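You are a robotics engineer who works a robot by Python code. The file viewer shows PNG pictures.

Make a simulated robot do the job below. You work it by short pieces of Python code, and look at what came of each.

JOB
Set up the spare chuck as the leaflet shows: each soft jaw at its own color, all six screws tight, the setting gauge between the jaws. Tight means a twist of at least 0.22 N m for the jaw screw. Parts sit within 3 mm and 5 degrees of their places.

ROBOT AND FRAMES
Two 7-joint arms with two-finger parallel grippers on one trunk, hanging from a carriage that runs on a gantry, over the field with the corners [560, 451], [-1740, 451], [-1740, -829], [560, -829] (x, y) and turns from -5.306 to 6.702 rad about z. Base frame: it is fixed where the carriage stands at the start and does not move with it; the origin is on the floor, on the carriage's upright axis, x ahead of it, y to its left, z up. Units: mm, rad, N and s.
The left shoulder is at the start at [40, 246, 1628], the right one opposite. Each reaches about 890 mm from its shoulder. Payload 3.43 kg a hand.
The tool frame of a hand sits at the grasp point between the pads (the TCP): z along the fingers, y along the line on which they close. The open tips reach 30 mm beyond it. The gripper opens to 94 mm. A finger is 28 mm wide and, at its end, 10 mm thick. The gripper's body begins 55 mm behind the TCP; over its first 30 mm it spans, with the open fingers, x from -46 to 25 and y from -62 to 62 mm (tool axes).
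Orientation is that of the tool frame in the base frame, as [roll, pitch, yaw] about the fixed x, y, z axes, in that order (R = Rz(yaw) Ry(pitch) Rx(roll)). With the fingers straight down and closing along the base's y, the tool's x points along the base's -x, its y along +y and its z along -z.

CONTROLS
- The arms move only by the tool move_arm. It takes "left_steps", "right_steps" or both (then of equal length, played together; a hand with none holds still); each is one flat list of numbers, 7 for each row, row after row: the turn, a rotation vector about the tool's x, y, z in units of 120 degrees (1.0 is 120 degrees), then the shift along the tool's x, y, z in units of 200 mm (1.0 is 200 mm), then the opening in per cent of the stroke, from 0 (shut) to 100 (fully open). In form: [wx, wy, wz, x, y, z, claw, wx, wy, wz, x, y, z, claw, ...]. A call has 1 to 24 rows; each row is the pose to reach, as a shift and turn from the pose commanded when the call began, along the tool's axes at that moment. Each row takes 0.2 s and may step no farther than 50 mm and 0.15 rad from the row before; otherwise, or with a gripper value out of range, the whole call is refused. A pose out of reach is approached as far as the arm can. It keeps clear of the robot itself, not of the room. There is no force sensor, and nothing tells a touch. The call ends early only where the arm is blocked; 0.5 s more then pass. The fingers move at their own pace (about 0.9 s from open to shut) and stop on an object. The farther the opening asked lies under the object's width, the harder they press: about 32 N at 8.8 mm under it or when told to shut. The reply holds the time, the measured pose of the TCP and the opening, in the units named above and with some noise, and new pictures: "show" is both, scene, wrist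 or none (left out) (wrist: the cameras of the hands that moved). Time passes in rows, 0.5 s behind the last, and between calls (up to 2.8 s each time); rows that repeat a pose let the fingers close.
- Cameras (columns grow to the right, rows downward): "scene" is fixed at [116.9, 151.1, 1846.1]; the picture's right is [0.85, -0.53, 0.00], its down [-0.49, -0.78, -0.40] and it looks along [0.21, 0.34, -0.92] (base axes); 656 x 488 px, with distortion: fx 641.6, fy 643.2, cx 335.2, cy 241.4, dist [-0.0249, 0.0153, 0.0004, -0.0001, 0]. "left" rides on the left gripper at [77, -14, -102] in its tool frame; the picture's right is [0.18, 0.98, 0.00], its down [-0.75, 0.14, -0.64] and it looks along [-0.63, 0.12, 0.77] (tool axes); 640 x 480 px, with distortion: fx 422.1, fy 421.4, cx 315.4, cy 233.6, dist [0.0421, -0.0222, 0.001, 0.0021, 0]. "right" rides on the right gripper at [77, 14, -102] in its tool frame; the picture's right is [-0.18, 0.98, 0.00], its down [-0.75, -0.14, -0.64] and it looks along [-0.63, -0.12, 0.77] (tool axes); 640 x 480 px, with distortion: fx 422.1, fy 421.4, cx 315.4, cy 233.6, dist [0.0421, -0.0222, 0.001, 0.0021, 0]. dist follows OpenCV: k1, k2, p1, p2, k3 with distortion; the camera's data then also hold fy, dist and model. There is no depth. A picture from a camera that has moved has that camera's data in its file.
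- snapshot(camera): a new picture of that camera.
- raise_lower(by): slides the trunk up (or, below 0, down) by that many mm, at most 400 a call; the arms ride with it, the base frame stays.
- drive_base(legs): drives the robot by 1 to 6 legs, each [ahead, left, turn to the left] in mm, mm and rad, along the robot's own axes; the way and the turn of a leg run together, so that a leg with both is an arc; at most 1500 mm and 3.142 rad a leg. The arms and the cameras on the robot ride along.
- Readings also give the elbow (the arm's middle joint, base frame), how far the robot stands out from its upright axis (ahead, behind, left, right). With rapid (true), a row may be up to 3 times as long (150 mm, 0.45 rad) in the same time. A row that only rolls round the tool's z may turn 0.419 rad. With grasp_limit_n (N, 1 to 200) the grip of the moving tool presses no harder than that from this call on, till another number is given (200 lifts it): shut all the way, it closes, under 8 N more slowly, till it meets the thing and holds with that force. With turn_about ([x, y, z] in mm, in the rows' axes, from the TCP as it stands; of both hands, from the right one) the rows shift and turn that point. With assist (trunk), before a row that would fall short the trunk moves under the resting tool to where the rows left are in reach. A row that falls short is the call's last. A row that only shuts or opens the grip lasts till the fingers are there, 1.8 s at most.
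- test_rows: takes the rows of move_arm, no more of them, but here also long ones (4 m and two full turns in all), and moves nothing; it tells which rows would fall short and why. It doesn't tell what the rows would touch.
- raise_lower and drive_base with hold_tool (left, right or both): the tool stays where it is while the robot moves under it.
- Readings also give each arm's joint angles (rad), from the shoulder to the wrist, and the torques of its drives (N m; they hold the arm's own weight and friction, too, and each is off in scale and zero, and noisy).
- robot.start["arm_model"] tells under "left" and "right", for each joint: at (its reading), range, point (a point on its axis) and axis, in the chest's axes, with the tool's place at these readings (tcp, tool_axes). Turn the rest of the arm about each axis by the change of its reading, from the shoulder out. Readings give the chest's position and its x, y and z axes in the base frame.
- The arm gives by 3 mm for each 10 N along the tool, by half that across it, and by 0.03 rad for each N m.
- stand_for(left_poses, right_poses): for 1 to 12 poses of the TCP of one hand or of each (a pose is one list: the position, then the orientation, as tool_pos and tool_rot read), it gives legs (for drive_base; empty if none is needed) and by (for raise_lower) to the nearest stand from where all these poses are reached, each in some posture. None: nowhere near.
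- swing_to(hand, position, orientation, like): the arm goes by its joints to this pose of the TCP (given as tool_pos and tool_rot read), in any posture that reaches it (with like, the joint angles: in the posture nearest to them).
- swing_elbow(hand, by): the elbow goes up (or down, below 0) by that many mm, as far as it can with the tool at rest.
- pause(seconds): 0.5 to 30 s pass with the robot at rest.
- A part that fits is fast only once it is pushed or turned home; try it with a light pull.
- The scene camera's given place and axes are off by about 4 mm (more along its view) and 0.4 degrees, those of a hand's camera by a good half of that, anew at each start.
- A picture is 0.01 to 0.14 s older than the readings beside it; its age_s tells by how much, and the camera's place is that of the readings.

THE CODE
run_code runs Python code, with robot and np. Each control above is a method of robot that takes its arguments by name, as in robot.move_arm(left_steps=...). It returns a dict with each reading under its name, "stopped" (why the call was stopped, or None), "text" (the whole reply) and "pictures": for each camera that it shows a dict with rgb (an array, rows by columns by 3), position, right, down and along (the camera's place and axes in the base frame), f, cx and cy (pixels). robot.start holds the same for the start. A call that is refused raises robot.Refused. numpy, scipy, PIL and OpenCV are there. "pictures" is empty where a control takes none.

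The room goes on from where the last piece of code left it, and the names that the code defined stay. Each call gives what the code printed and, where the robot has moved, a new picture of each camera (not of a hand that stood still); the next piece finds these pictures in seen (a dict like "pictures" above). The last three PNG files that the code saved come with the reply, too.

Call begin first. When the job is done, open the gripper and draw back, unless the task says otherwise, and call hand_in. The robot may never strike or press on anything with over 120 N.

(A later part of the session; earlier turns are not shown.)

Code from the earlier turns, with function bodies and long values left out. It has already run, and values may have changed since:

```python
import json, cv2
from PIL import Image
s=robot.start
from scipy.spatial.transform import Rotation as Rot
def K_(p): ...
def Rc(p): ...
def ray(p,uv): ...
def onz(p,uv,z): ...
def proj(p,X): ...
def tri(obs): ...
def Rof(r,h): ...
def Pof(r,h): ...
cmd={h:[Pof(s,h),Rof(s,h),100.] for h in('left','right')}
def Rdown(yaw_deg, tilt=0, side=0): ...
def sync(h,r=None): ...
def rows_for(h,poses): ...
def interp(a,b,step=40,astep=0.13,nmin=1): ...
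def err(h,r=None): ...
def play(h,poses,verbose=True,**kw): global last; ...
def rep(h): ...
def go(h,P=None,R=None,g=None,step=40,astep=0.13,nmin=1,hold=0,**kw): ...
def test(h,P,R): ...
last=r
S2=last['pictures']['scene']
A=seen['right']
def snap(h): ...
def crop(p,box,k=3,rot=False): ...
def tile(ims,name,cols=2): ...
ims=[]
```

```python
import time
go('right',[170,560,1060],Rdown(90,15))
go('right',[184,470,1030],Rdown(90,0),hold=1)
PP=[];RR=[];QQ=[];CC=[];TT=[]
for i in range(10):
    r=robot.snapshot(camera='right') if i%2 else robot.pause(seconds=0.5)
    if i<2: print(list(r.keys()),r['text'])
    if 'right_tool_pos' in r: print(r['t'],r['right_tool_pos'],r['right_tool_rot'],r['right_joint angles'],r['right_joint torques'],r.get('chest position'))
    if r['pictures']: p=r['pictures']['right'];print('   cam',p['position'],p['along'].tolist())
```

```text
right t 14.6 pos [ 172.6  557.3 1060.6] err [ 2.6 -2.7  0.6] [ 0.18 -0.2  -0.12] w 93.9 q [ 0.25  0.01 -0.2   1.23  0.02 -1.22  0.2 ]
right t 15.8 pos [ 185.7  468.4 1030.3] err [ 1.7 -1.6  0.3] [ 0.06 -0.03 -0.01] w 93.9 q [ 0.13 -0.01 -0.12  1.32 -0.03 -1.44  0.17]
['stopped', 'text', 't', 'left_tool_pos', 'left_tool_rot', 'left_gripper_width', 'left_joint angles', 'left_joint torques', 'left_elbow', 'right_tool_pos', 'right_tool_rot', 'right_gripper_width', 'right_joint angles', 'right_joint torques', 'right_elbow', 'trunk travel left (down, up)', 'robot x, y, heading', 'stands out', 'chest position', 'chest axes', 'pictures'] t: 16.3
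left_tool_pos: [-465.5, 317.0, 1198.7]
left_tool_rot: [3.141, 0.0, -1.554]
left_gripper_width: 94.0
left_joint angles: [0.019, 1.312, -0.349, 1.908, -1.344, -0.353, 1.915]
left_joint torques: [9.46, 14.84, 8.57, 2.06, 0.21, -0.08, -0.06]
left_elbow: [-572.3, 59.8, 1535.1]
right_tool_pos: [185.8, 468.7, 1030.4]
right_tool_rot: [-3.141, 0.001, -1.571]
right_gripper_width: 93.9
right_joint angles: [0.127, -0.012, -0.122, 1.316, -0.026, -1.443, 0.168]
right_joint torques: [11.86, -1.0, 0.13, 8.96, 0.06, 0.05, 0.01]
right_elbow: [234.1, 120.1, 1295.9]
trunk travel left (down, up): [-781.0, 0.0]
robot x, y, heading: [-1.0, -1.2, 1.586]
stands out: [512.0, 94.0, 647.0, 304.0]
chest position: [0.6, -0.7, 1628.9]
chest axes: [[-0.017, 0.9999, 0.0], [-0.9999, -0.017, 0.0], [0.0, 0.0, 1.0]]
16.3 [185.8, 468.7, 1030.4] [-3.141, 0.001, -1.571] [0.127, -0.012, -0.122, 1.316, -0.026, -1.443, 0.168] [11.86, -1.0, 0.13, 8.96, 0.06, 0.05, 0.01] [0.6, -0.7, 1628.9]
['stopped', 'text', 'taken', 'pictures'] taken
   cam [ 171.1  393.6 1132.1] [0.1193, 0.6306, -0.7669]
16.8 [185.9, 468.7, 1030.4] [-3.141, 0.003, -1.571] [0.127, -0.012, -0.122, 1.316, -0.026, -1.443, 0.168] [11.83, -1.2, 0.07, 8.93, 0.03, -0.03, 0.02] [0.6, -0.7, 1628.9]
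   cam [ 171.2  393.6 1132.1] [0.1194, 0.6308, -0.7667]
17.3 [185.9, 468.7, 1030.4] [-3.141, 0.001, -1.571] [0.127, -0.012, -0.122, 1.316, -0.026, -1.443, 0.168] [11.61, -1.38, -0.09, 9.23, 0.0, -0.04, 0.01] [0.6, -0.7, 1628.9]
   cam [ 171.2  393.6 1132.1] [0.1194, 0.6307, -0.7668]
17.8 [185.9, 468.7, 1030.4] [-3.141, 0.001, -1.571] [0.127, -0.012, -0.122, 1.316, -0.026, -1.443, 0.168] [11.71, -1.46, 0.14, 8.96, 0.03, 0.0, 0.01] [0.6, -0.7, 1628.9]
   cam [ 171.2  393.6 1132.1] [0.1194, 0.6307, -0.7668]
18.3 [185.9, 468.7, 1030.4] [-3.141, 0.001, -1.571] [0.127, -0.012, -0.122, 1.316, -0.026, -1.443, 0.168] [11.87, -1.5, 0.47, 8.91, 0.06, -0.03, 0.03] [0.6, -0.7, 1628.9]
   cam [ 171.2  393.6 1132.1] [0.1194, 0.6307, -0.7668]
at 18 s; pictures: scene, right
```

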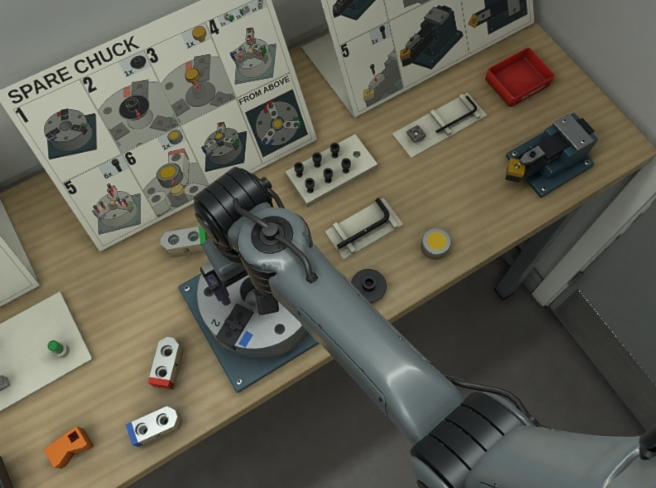

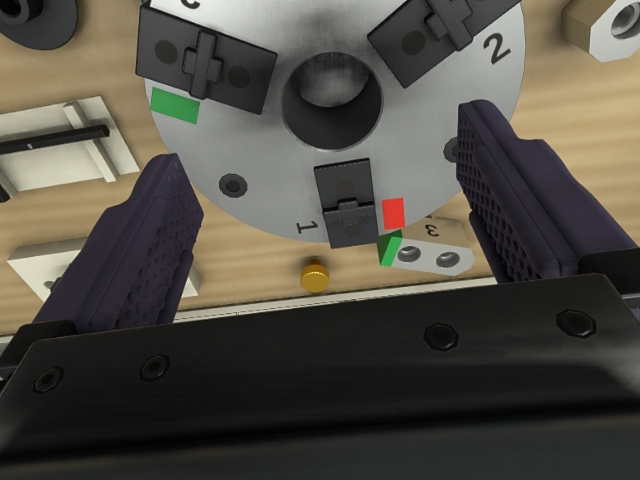

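```python
last=robot.pause(seconds=0.5)
AM=s['arm_model']
def fk(h,q,r=None,full=False):
    r=r or last;m=AM[h];T=np.eye(4);pts=[]
    for i in range(7):
        a=np.array(m['axis'][i]);a=a/np.linalg.norm(a);p=np.array(m['point'][i]);R=Rot.from_rotvec(a*(q[i]-m['at'][i])).as_matrix()
        pts.append(T[:3,:3]@p+T[:3,3])
        M=np.eye(4);M[:3,:3]=R;M[:3,3]=p-R@p;T=T@M
    C=np.array(r['chest axes']).T;c=np.array(r['chest position'])
    P=c+C@(T[:3,:3]@np.array(m['tcp'])+T[:3,3]);R=C@T[:3,:3]@np.array(m['tool_axes']).T
    if full: return P,R,np.array([c+C@p for p in pts])
    return P,R
print(fk('right',last['right_joint angles'])[0],last['right_tool_pos'])
for q in ([0,0.1,0,1.9,0,-1.9,0],[0,0.1,0,1.9,0,1.9,0],[0.3,0.1,0,1.6,0,-1.9,0]):
    P,R,pts=fk('left',q,full=True);print(P,R.T,pts[3])
for uv in[(408,45),(335,290),(400,100),(430,300)]: print(onz(seen['left'] if 'left' in seen else r['pictures']['left'],uv,850))
```

```text
[ 185.86  467.74 1030.07] [185.9, 468.7, 1030.4]
[-296.78  417.49 1189.53] [[ 0.02 -1.   -0.  ]
 [-0.99 -0.02  0.1 ]
 [-0.1  -0.   -1.  ]] [-280.61   65.86 1291.77]
[-260.87  301.8  1528.1 ] [[ 0.05  0.79  0.61]
 [-0.99 -0.02  0.1 ]
 [ 0.09 -0.61  0.79]] [-280.61   65.86 1291.77]
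[-308.37  515.24 1214.29] [[ 0.05 -1.   -0.  ]
 [-0.99 -0.05  0.1 ]
 [-0.1  -0.   -1.  ]] [-282.28  164.08 1316.09]
[-565.48  347.57  850.  ]
[-576.86  713.4   850.  ]
[-576.33  402.91  850.  ]
[-729.21  705.6   850.  ]
at 19 s; pictures: scene
```

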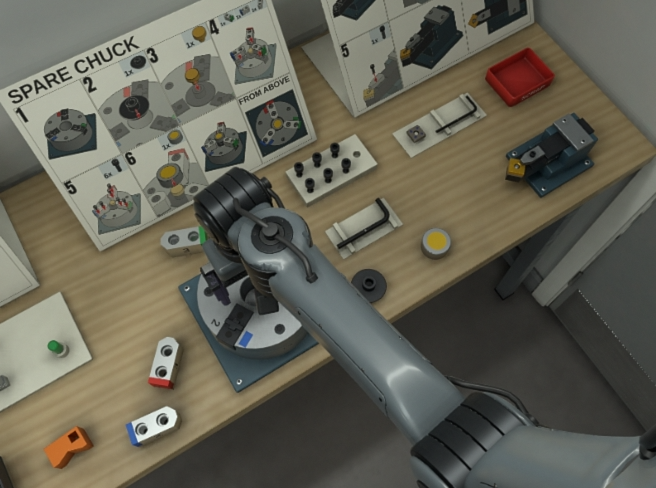

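```python
sync('left')
test('left',[-250,400,1220],Rdown(90))
go('left',[-250,400,1220],Rdown(90))
print(last['left_elbow'])
```

```text
every row is in reach
left t 20.5 pos [-249.3  399.  1218.2] err [ 0.7 -1.  -1.8] [0.23 0.21 0.05] w 94.0 q [ 1.12  0.87 -1.45  1.91 -1.45 -0.35  2.56]
[-485.9, 251.2, 1522.8]
at 20 s; pictures: scene, left
```

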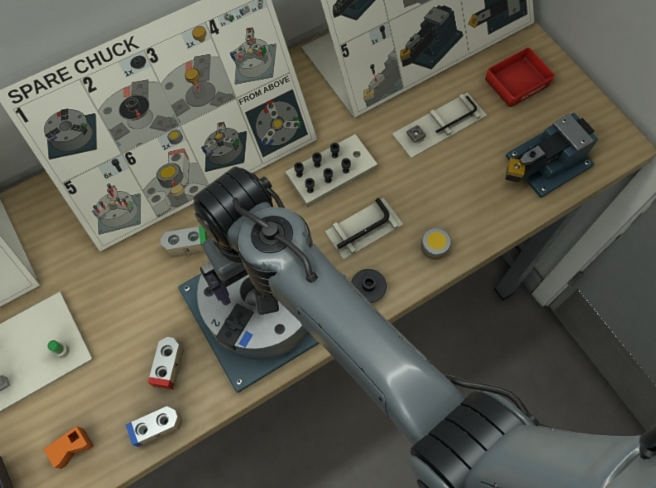

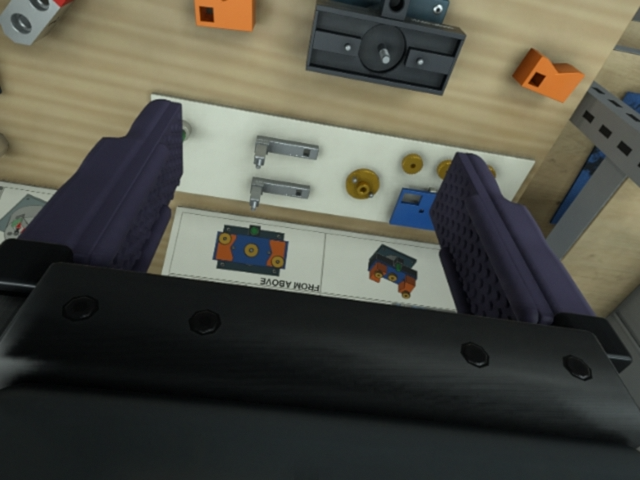

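```python
def eul(R): return [float(x) for x in Rot.from_matrix(R).as_euler('xyz')]
def swing(h,P,R,like=None):
    global last
    kw={} if like is None else {'like':[float(x) for x in like]}
    r=robot.swing_to(hand=h,position=[float(x) for x in P],orientation=eul(R),**kw);last=r
    cmd[h][0]=np.array(P,float);cmd[h][1]=R
    if r['stopped']: print('STOPPED',r['text']);sync(h)
    rep(h);print('elbow',r[h+'_elbow'],'chest',r['chest position'])
swing('left',[-230,400,1200],Rdown(90),[0,0.1,0,1.9,0,-1.9,0])
```

```text
Traceback (most recent call last):
  File "code13", line 10, in <module>
    swing('left',[-230,400,1200],Rdown(90),[0,0.1,0,1.9,0,-1.9,0])
    ~~~~~^^^^^^^^^^^^^^^^^^^^^^^^^^^^^^^^^^^^^^^^^^^^^^^^^^^^^^^^^
  File "code13", line 6, in swing
    r=robot.swing_to(hand=h,position=[float(x) for x in P],orientation=eul(R),**kw);last=r
Refused: it found no way there; nothing moved
at 20 s; pictures: scene
```

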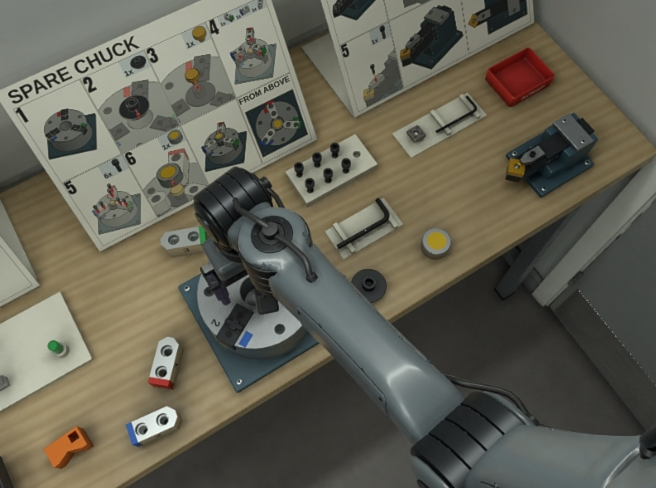

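```python
try:
    last=robot.swing_elbow(hand='left',by=-230);rep('left');print(last['left_elbow'],last['stopped'])
except robot.Refused as e: print(e)
```

```text
left t 20.9 pos [-249.3  399.3 1218.3] err [ 0.7 -0.7 -1.7] [ 0.29 -0.03 -0.01] w 94.0 q [ 1.12  0.87 -1.45  1.92 -1.45 -0.35  2.56]
[-489.7, 250.5, 1525.0] None
at 21 s; pictures: scene
```

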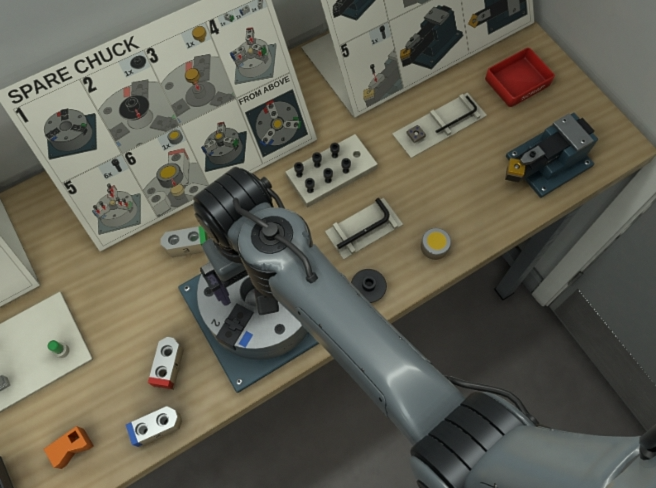

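```python
q0=np.array(last['left_joint angles']);q1=np.array([0.05,0.1,-0.1,1.85,0,-1.9,0.3])
path=[]
for u in np.linspace(0,1,17)[1:]:
    q=q0+(q1-q0)*u
    P,R,pts=fk('left',q,full=True);print(q,P,R[:,2],pts[3]);path.append((P,R,100.))
print(robot.test_rows(left_steps=rows_for('left',path))['text'])
```

```text
[ 1.05  0.82 -1.36  1.91 -1.36 -0.45  2.42] [-204.74  426.25 1223.31] [ 0.09  0.13 -0.99] [-476.61  255.09 1509.23]
[ 0.99  0.77 -1.28  1.91 -1.27 -0.54  2.28] [-164.75  451.7  1231.3 ] [ 0.17  0.24 -0.96] [-464.68  256.63 1491.09]
[ 0.92  0.72 -1.2   1.9  -1.18 -0.64  2.14] [-130.13  475.4  1244.02] [ 0.23  0.35 -0.91] [-452.42  256.1  1472.62]
[ 0.85  0.68 -1.11  1.9  -1.09 -0.74  2.  ] [-102.68  497.49 1259.97] [ 0.27  0.45 -0.85] [-439.88  253.51 1454.05]
[ 0.79  0.63 -1.03  1.89 -1.   -0.83  1.86] [ -83.76  517.93 1277.24] [ 0.29  0.54 -0.79] [-427.1   248.84 1435.58]
[ 0.72  0.58 -0.94  1.89 -0.91 -0.93  1.71] [ -74.12  536.43 1293.78] [ 0.28  0.62 -0.74] [-414.1   242.14 1417.43]
[ 0.65  0.53 -0.86  1.89 -0.82 -1.03  1.57] [ -73.84  552.44 1307.51] [ 0.24  0.68 -0.7 ] [-400.92  233.45 1399.8 ]
[ 0.59  0.48 -0.77  1.88 -0.72 -1.12  1.43] [ -82.36  565.09 1316.63] [ 0.18  0.71 -0.68] [-387.59  222.85 1382.89]
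[ 0.52  0.44 -0.69  1.88 -0.63 -1.22  1.29] [ -98.5   573.31 1319.72] [ 0.1   0.73 -0.68] [-374.13  210.41 1366.88]
[ 0.45  0.39 -0.61  1.87 -0.54 -1.32  1.15] [-120.58  575.91 1315.97] [ 0.02  0.71 -0.7 ] [-360.57  196.25 1351.95]
[ 0.38  0.34 -0.52  1.87 -0.45 -1.42  1.01] [-146.55  571.77 1305.28] [-0.06  0.66 -0.75] [-346.92  180.47 1338.27]
[ 0.32  0.29 -0.44  1.87 -0.36 -1.51  0.87] [-174.19  559.96 1288.24] [-0.12  0.58 -0.8 ] [-333.2   163.23 1325.99]
[ 0.25  0.24 -0.35  1.86 -0.27 -1.61  0.72] [-201.29  539.94 1266.08] [-0.17  0.47 -0.87] [-319.41  144.65 1315.26]
[ 0.18  0.2  -0.27  1.86 -0.18 -1.71  0.58] [-225.85  511.69 1240.57] [-0.18  0.33 -0.93] [-305.58  124.91 1306.19]
[ 0.12  0.15 -0.18  1.85 -0.09 -1.8   0.44] [-246.21  475.73 1213.78] [-0.16  0.17 -0.97] [-291.7   104.16 1298.92]
[ 0.05  0.1  -0.1   1.85  0.   -1.9   0.3 ] [-261.23  433.21 1187.85] [-0.1  -0.   -0.99] [-277.78   82.61 1293.54]
every row is in reach
at 21 s; pictures: scene
```

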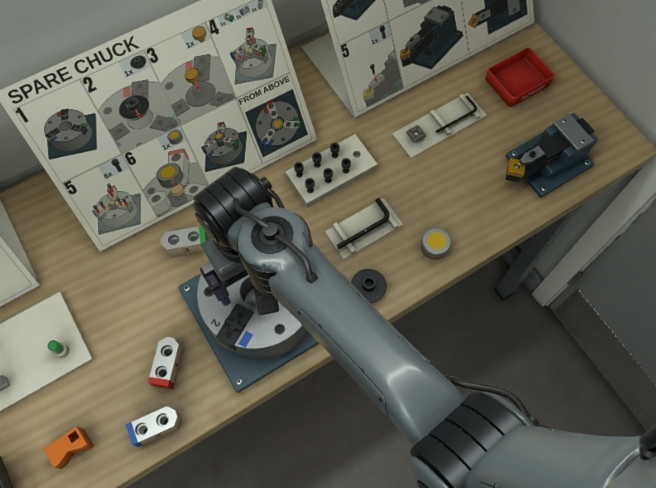

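```python
def chain(h,wps,step=40,astep=0.13):
    a=cmd[h];out=[]
    for b in wps:
        out+=interp(a,b,step,astep);a=b
    return out
play('left',chain('left',path,45,0.14));print(last['left_elbow'])
```

```text
left t 26.0 pos [-262.   433.8 1186.7] err [-0.77  0.59 -1.15] [ 0.34 -0.04 -0.12] w 94.0 q [ 1.28  0.75 -1.73  1.73 -1.33 -0.33  2.75]
[-460.3, 288.8, 1549.1]
at 26 s; pictures: scene, left
```

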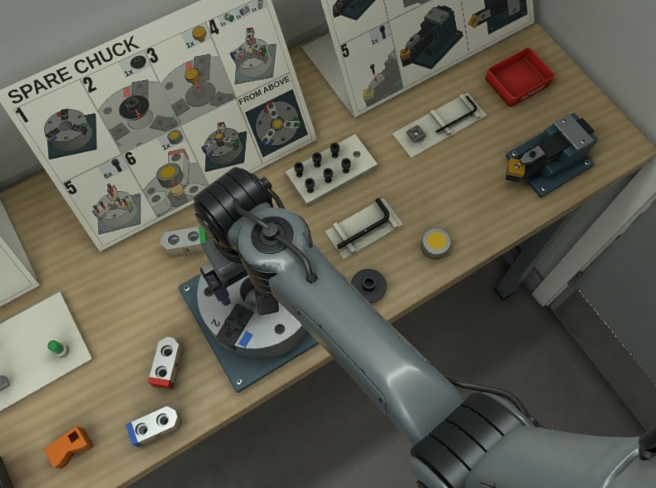

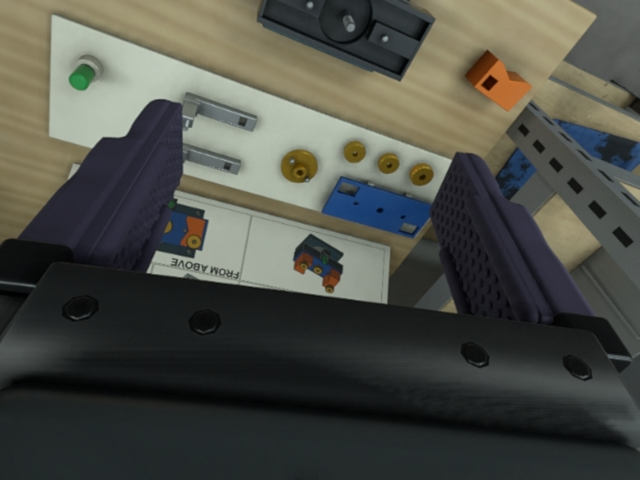

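```python
play('left',chain('left',path[::-1][1:8],45,0.14));print(last['left_elbow'])
try:
    last=robot.swing_elbow(hand='left',by=-250);rep('left');print(last['left_elbow'],last['stopped'])
except robot.Refused as e: print(e)
```

```text
left t 28.6 pos [ -99.3  571.7 1318.9] err [-0.8  -1.61 -0.82] [ 0.26 -0.13  0.21] w 94.0 q [ 1.47  0.58 -1.8   1.87 -0.8  -0.87  2.41]
[-412.4, 331.5, 1586.3]
left t 30.9 pos [ -98.2  573.7 1319.7] err [ 0.3   0.39 -0.02] [-0.    0.03 -0.01] w 94.0 q [ 0.45  0.38 -0.62  1.89 -0.53 -1.25  1.11]
[-361.4, 196.4, 1352.6] None
at 31 s; pictures: scene, left
```

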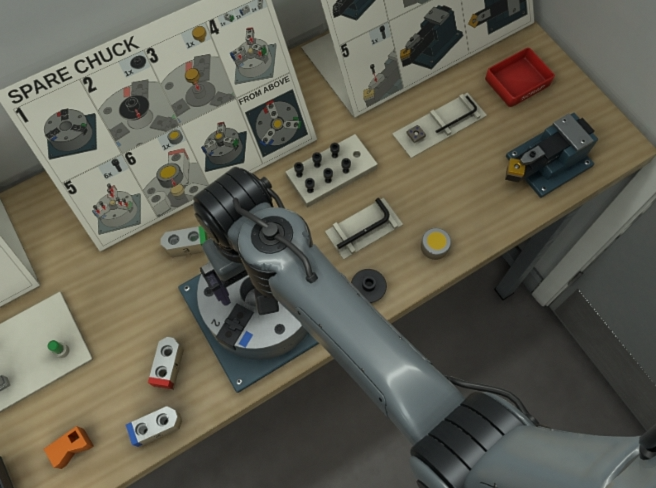

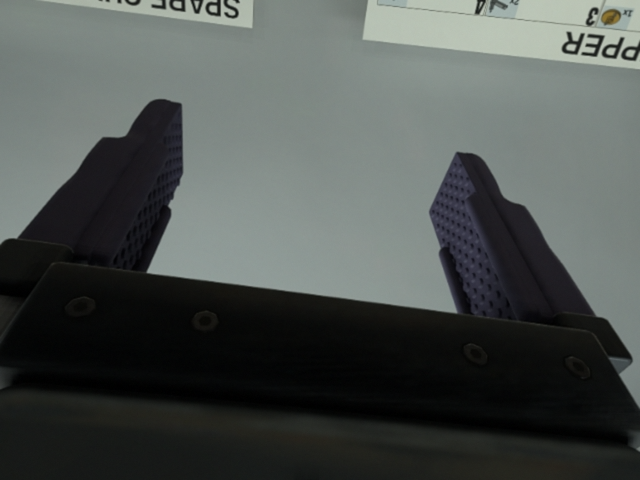

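```python
go('left',[-170,380,1200],Rdown(90,10))
go('right',[230,380,1190],Rdown(90,5))
last=robot.drive_base(legs=[[125,40,-0.015]]);print(last['stopped'],last['chest position'],last['robot x, y, heading'])
last=robot.raise_lower(by=-140);print(last['text'])
last=robot.pause(seconds=1);sync('left');sync('right')
```

```text
left t 32.5 pos [-169.9  378.2 1198.5] err [ 0.1 -1.8 -1.5] [-0.09  0.09 -0.05] w 94.0 q [-0.16 -0.17  0.02  2.08 -0.77 -1.8   0.67]
right t 36.6 pos [ 231.1  377.3 1188.5] err [ 1.1 -2.7 -1.5] [ 0.04 -0.21 -0.14] w 93.9 q [ 0.84  0.89 -1.25  2.   -1.45 -0.58  2.58]
None [-40.4, 122.3, 1628.4] [-38.1, 117.6, 1.578]
t: 40.5
left_tool_pos: [-206.3, 501.7, 1058.8]
left_tool_rot: [-3.139, 0.172, -1.583]
left_gripper_width: 94.0
left_joint angles: [-0.164, -0.182, 0.024, 2.079, -0.777, -1.798, 0.663]
left_joint torques: [7.58, -2.77, -1.71, 7.94, 0.31, 0.12, -0.02]
left_elbow: [-223.7, 138.0, 1153.4]
right_tool_pos: [196.3, 495.3, 1047.8]
right_tool_rot: [-3.137, 0.086, -1.584]
right_gripper_width: 93.9
right_joint angles: [0.838, 0.888, -1.246, 1.993, -1.45, -0.586, 2.573]
right_joint torques: [13.23, 3.68, 8.24, 3.54, 0.11, 0.01, -0.04]
right_elbow: [449.7, 345.9, 1340.1]
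trunk travel left (down, up): [-641.0, 140.0]
robot x, y, heading: [-38.3, 118.1, 1.578]
stands out: [453.0, 94.0, 313.0, 566.0]
chest position: [-40.3, 122.6, 1489.5]
chest axes: [[-0.0033, 1.0, -0.0001], [-1.0, -0.0033, 0.0001], [0.0001, 0.0001, 1.0]]
at 42 s; pictures: scene, right, left
```

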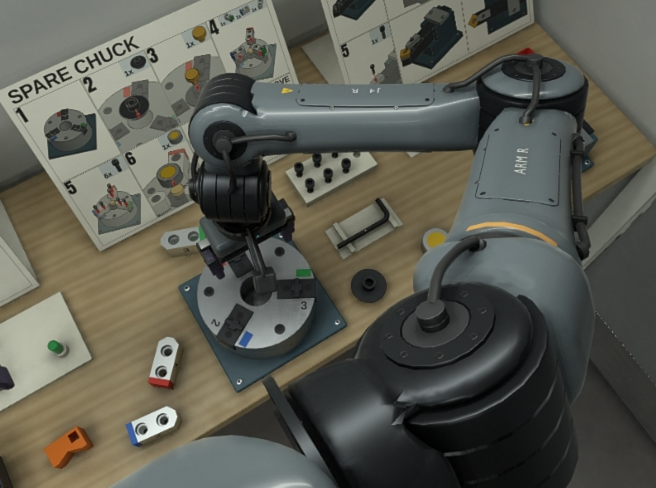

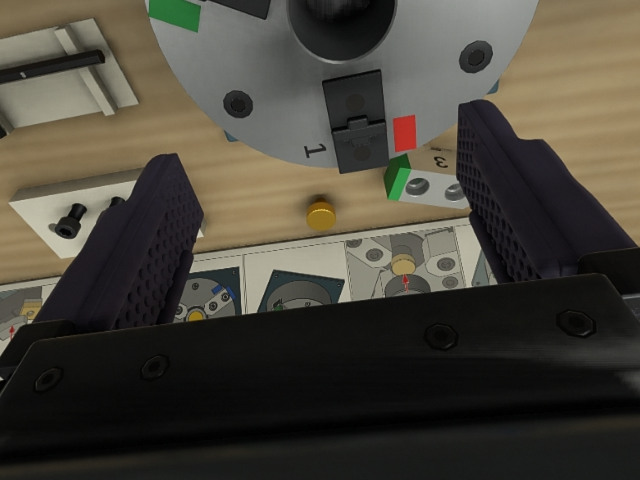

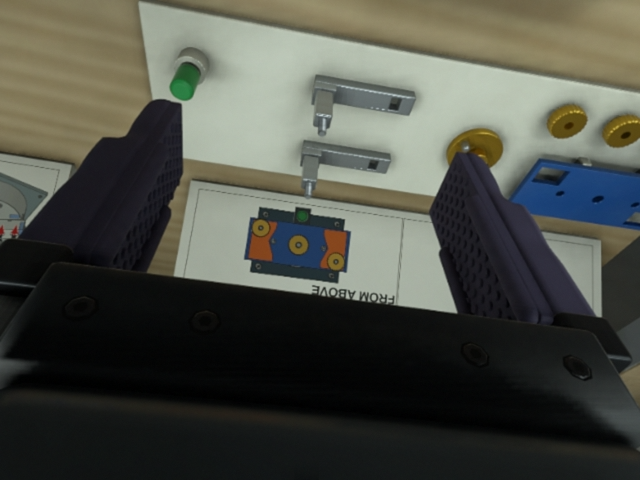

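```python
last=robot.raise_lower(by=40)
last=robot.drive_base(legs=[[80,0,0]]);print(last['stopped'],last['chest position'],last['robot x, y, heading'])
last=robot.pause(seconds=1);sync('left');sync('right')
go('left',[-170,480,1100],Rdown(90,5))
go('right',[200,560,1090],Rdown(90,35))
for i in range(2):
    last=robot.swing_elbow(hand='right',by=-250);rep('right');print(last['right_elbow'],last['stopped'])
go('right',[184,490,1030],Rdown(90,0));print(last['right_elbow'],last['chest position'])
```

```text
None [-41.0, 202.7, 1527.2] [-40.2, 201.1, 1.576]
left t 46.0 pos [-171.7  481.7 1099.9] err [-1.7  1.7 -0.1] [ 0.1   0.02 -0.18] w 94.0 q [-0.42 -0.12 -0.16  2.28 -0.71 -1.86  0.77]
right t 47.6 pos [ 201.   559.5 1090.1] err [ 1.  -0.5  0.1] [-0.22  0.08 -0.25] w 93.9 q [ 0.64  1.19 -1.55  2.28 -0.13 -1.1   1.68]
right t 50.8 pos [ 201.5  560.  1090. ] err [1.5 0.  0. ] [-0.22  0.17 -0.24] w 93.9 q [-0.56  0.14 -0.08  2.28  0.04 -1.11  0.14]
[251.4, 96.1, 1223.7] None
right t 51.2 pos [ 200.   559.2 1087.8] err [ 0.  -0.8 -2.2] [-0.22  0.17 -0.24] w 93.9 q [-0.56  0.15 -0.08  2.28  0.04 -1.11  0.14]
[253.6, 91.2, 1225.7] None
right t 53.3 pos [ 185.5  488.9 1028.6] err [ 1.5 -1.1 -1.4] [-0.11  0.21  0.22] w 93.9 q [-0.44  0.01 -0.04  2.13 -0.05 -1.69  0.1 ]
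[208.0, 127.4, 1206.1] [-41.0, 202.9, 1526.9]
at 53 s; pictures: scene, right, left
```

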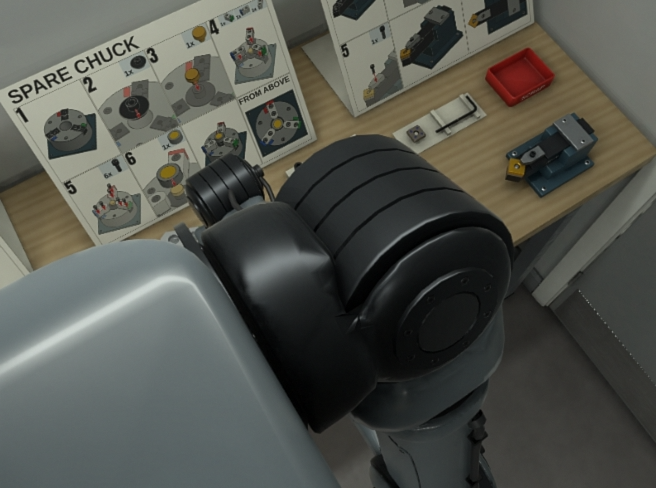

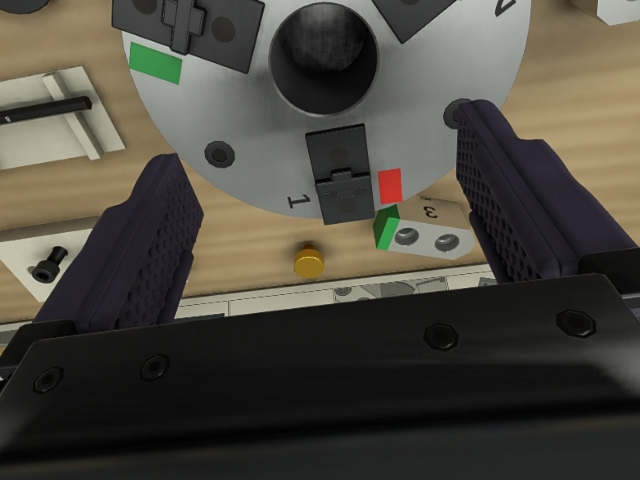

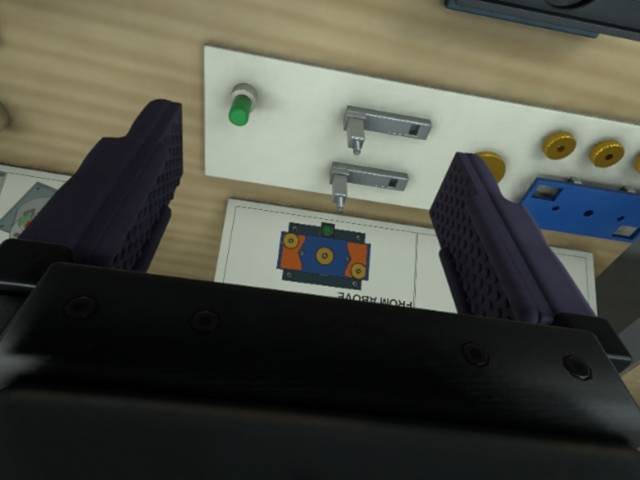

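```python
import pickle
CAMT={'right':np.array([77.,14,-102]),'left':np.array([77.,-14,-102])}
DB=[]
def shot(h,tag='',settle=0.5):
    global last
    if settle: last=robot.pause(seconds=settle)
    p=dict(snap(h));p['P']=Pof(last,h);p['R']=Rof(last,h);p['h']=h;p['tag']=tag;p['q']=np.array(last[h+'_joint angles']);p['w']=last[h+'_gripper_width'];p['i']=len(DB)
    DB.append(p);return p
def look_pose(h,X,yaw,tilt,dist,uv=(320,130)):
    # TCP pose so that X shows at pixel uv at the given distance
    R=Rdown(yaw,tilt);p=s['pictures'][h];R0=Rof(s,h)
    d=R0.T@ray(p,uv)[1]
    return np.array(X)-R@(CAMT[h]+d*dist),R
C=np.array([184,481,930.])
ims=[]
for yaw,tilt,dist in [(90,0,250),(150,0,240),(210,0,230),(210,-15,220),(150,15,230),(90,-20,230),(90,20,230),(30,0,240),(-30,0,240),(-30,-15,220),(30,15,230),(90,0,200)]:
    P,R=look_pose('right',C,yaw,tilt,dist,(320,140))
    go('right',P,R)
    p=shot('right','cal');ims.append(crop(p,(0,0,640,330),1))
tile(ims,'a.png',3)
```

```text
right t 54.3 pos [ 181.2  444.1 1048.2] err [ 1.38 -0.45 -1.83] [-0.11  0.21  0.22] w 93.9 q [-0.58  0.04 -0.07  2.28 -0.05 -1.69  0.13]
right t 57.1 pos [ 210.2  460.5 1040.2] err [ 0.29 -1.55 -0.95] [-0.28  0.16  0.26] w 93.9 q [-0.51 -0.14  0.16  2.22 -0.35 -1.7  -0.92]
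right t 59.8 pos [ 211.1  492.3 1031.1] err [ 2.03 -0.02 -1.17] [-0.17  0.36  0.14] w 93.9 q [-0.38 -0.21  0.27  2.11 -0.62 -1.72 -1.81]
right t 61.4 pos [ 184.5  477.8 1025.5] err [ 1.33 -0.41 -0.62] [-0.17 -0.11  0.03] w 93.9 q [-0.39  0.37 -0.28  2.14 -0.61 -1.64 -1.08]
right t 65.7 pos [ 228.8  450.6 1021. ] err [ 0.34 -1.58 -0.7 ] [0.06 0.18 0.1 ] w 93.9 q [-0.41 -0.2   0.12  2.13  1.3  -1.7  -2.53]
right t 67.7 pos [ 202.6  474.3 1028.5] err [ 21.33 -15.95  -6.96] [13.54  7.82 24.95] w 93.9 q [-0.26  0.39 -0.47  2.05  1.13 -1.91 -1.  ]
right t 69.2 pos [ 211.1  452.5 1015.7] err [29.83 32.2  -1.04] [-11.73   2.2   26.09] w 93.9 q [-0.46 -0.15 -0.03  2.14  1.19 -1.57 -1.68]
right t 71.2 pos [ 191.6  468.8 1024.1] err [ 36.97   0.76 -17.05] [ 0.12  2.2  58.65] w 93.9 q [-0.32  0.35 -0.48  2.09  1.19 -1.76 -0.58]
right t 73.9 pos [ 164.5  487.5 1024.1] err [  6.41 -12.45 -17.05] [ 0.36  2.03 58.73] w 93.9 q [-0.23  0.35 -0.58  2.05  1.18 -1.77  0.55]
right t 75.4 pos [ 194.9  503.2 1007.5] err [  8.07  21.52 -18.62] [ 0.45  2.17 59.01] w 93.9 q [-0.22  0.09 -0.15  1.89  1.09 -1.95  0.15]
right t 79.0 pos [ 191.1  446.5 1003.9] err [ 54.29 -10.41 -17.8 ] [ 0.18  2.03 58.83] w 93.9 q [-0.72 -0.08 -0.02  2.2   0.11 -1.23 -0.13]
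right t 81.9 pos [204.6 492.8 988.2] err [ 21.15  25.56 -17.43] [ 0.07  2.07 58.78] w 93.9 q [-0.39 -0.13  0.2   1.99 -0.49 -1.61 -0.76]
at 82 s; pictures: scene, right, a.png
```

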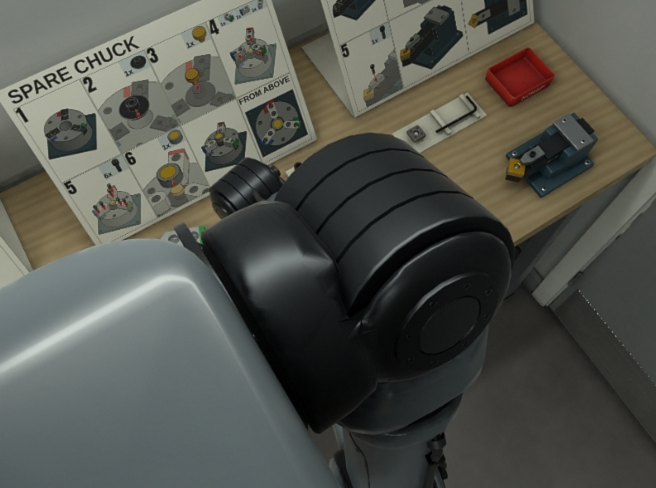

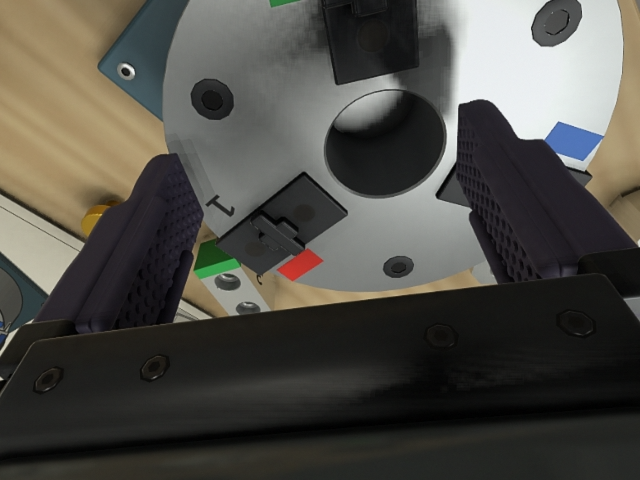

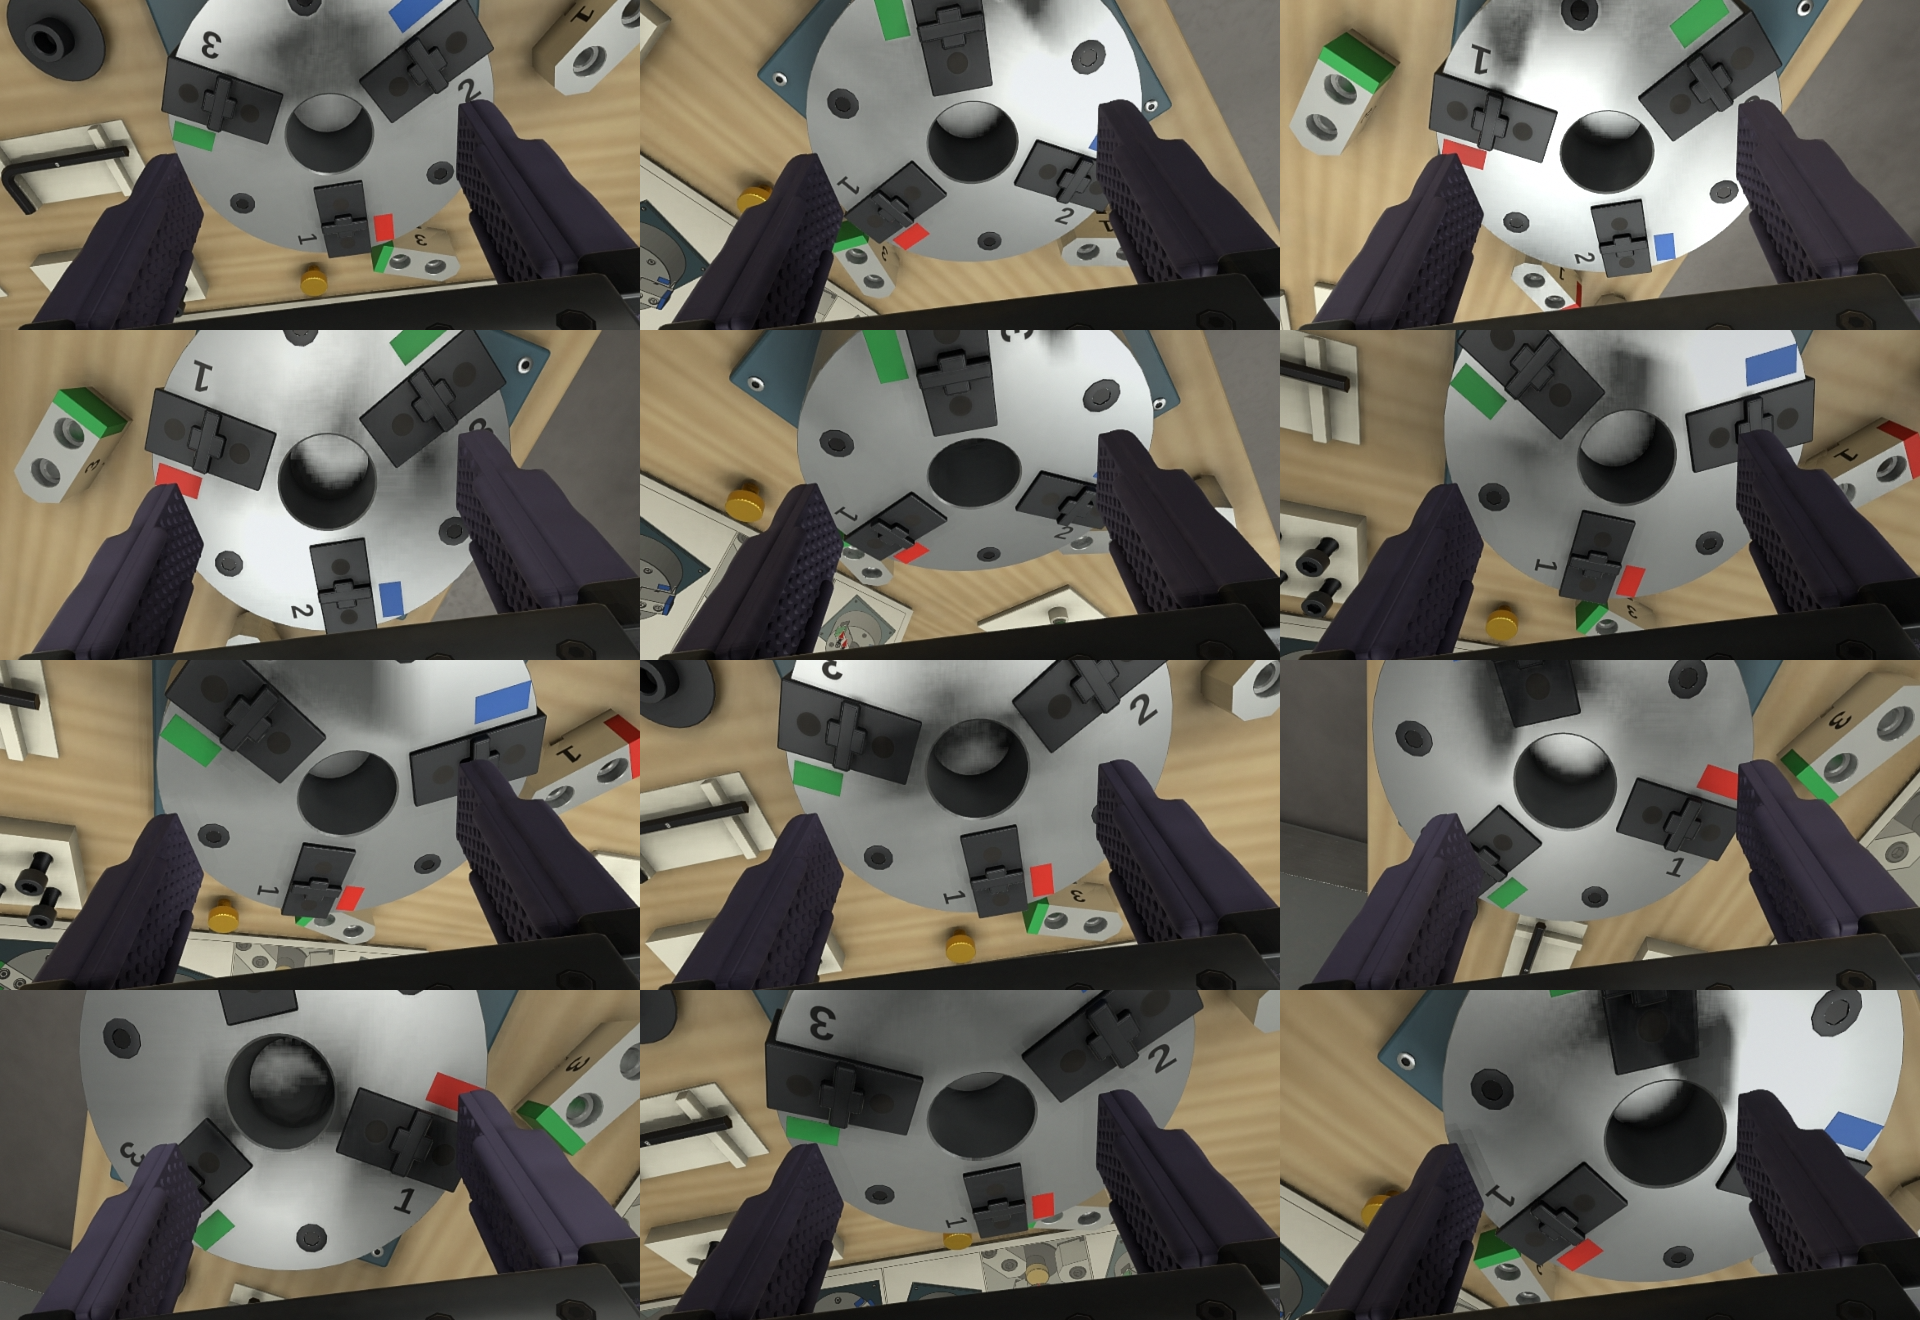

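```python
class Halt(Exception): pass
def play(h,poses,verbose=True,tol=(7,3.0),check=True,**kw):
    global last
    for i in range(0,len(poses),24):
        ch=poses[i:i+24];rows=rows_for(h,ch)
        if check:
            t=robot.test_rows(**{h+'_steps':rows})['text']
            if 'every row is in reach' not in t: raise Halt('reach: '+t)
        r=robot.move_arm(**{h+'_steps':rows},**kw); last=r
        cmd[h]=[np.array(ch[-1][0],float),ch[-1][1],ch[-1][2]]
        head=r['text'].split('t: ')[0].strip()
        extra=[l for l in r['text'].split('\n') if l.split(':')[0] not in r]
        if extra: print('NOTE',extra)
        e=err(h)
        if r['stopped'] or np.linalg.norm(e[0])>tol[0] or np.linalg.norm(e[1])>tol[1]:
            rep(h)
            if r['stopped']: sync(h)
            raise Halt('stopped %s / large error'%r['stopped'])
    if verbose: rep(h)
    return r
last=robot.pause(seconds=0.5);sync('right')
go('right',cmd['right'][0]+[0,0,45])
go('right',[184,490,1030],Rdown(90,0));print(last['right_elbow'],last['chest position'])
```

```text
right t 84.3 pos [ 205.8  492.5 1033.3] err [ 1.3 -0.3  0. ] [ 0.1  -0.06 -0.  ] w 93.9 q [-0.41 -0.13  0.13  2.13 -0.23 -1.73 -0.96]
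right t 86.3 pos [ 184.8  490.2 1029.4] err [ 0.8  0.2 -0.6] [ 0.17  0.26 -0.07] w 93.9 q [-0.43  0.06 -0.11  2.13  0.12 -1.69  0.01]
[219.7, 130.3, 1208.0] [-41.0, 202.7, 1526.3]
at 86 s; pictures: scene, right
```

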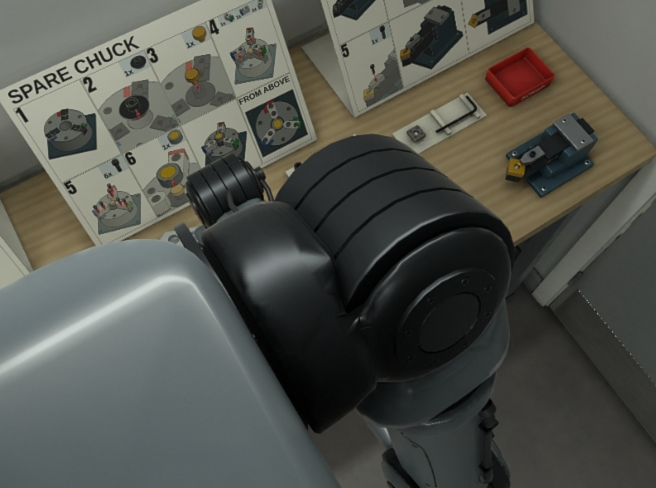

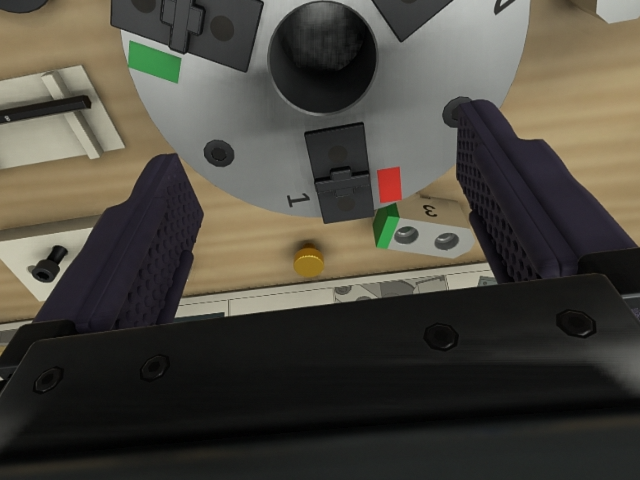

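```python
print(tri([(DB[0],(243,203)),(DB[1],(203,103)),(DB[2],(299,11)),(DB[8],(314,237))]))
print(tri([(DB[0],(440,173)),(DB[1],(349,241)),(DB[2],(236,222))]))
print(tri([(DB[1],(449,57)),(DB[2],(443,191)),(DB[8],(133,78))]))
def quad(p,col):
    a=p['rgb'].astype(float);R,G,B=a[...,0],a[...,1],a[...,2]
    m={'r':(R>1.8*G)&(R>1.8*B)&(R>90),'g':(G>1.4*R)&(G>1.3*B)&(G>70),'b':(B>1.7*R)&(B>1.3*G)&(B>80)}[col].astype(np.uint8)
    cs,_=cv2.findContours(m,cv2.RETR_EXTERNAL,cv2.CHAIN_APPROX_NONE)
    return [cv2.approxPolyDP(c,3,True)[:,0,:] for c in cs if cv2.contourArea(c)>150]
for i in (0,5,6,7):
    for col in 'rgb':
        for q in quad(DB[i],col):
            if len(q)==4: print(i,col,[np.round(onz(DB[i],u,925)[:2],1).tolist() for u in q.astype(float)])
tile([crop(DB[0],(150,0,510,270),2.6),crop(DB[3],(130,40,490,310),2.6)],'a.png')
```

```text
(array([240.98, 510.43, 934.95]), [array([-1.6, -0. ]), array([-1.2,  0.9]), array([-1.9,  1.3]), array([-1.4, -1.6])])
(array([118.73, 510.56, 934.31]), [array([-1.1, -1.1]), array([-0.4, -0.5]), array([-1.3,  1.6])])
(array([180.38, 404.77, 934.66]), [array([-2.6, -1. ]), array([-0.8,  1.4]), array([-1.9, -1. ])])
0 r [[148.0, 544.3], [159.4, 543.9], [159.3, 565.7], [148.0, 565.8]]
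0 g [[264.9, 455.6], [270.3, 465.4], [250.8, 476.2], [245.4, 466.0]]
0 b [[141.0, 420.9], [134.3, 430.9], [116.5, 420.4], [134.6, 417.0]]
5 r [[156.8, 540.6], [157.2, 563.0], [145.7, 563.0], [145.6, 541.2]]
5 r [[34.7, 427.1], [39.7, 432.6], [19.2, 449.5], [17.1, 447.2]]
5 g [[159.1, 577.1], [165.8, 575.0], [174.0, 599.2], [168.0, 600.7]]
5 g [[262.2, 452.1], [268.0, 461.9], [248.0, 472.9], [242.8, 463.0]]
5 b [[118.5, 406.4], [137.8, 417.2], [132.5, 427.5], [113.3, 416.8]]
6 r [[155.3, 544.3], [155.2, 566.0], [143.6, 566.5], [143.7, 544.5]]
6 g [[260.5, 454.8], [266.4, 465.4], [246.5, 476.4], [240.7, 466.1]]
6 b [[116.6, 409.6], [136.0, 420.5], [130.9, 430.3], [111.3, 420.2]]
7 r [[147.4, 544.6], [159.1, 544.8], [158.8, 566.7], [147.1, 567.0]]
7 g [[264.3, 455.1], [270.2, 465.3], [250.4, 476.3], [245.1, 465.6]]
at 86 s; pictures: a.png
```

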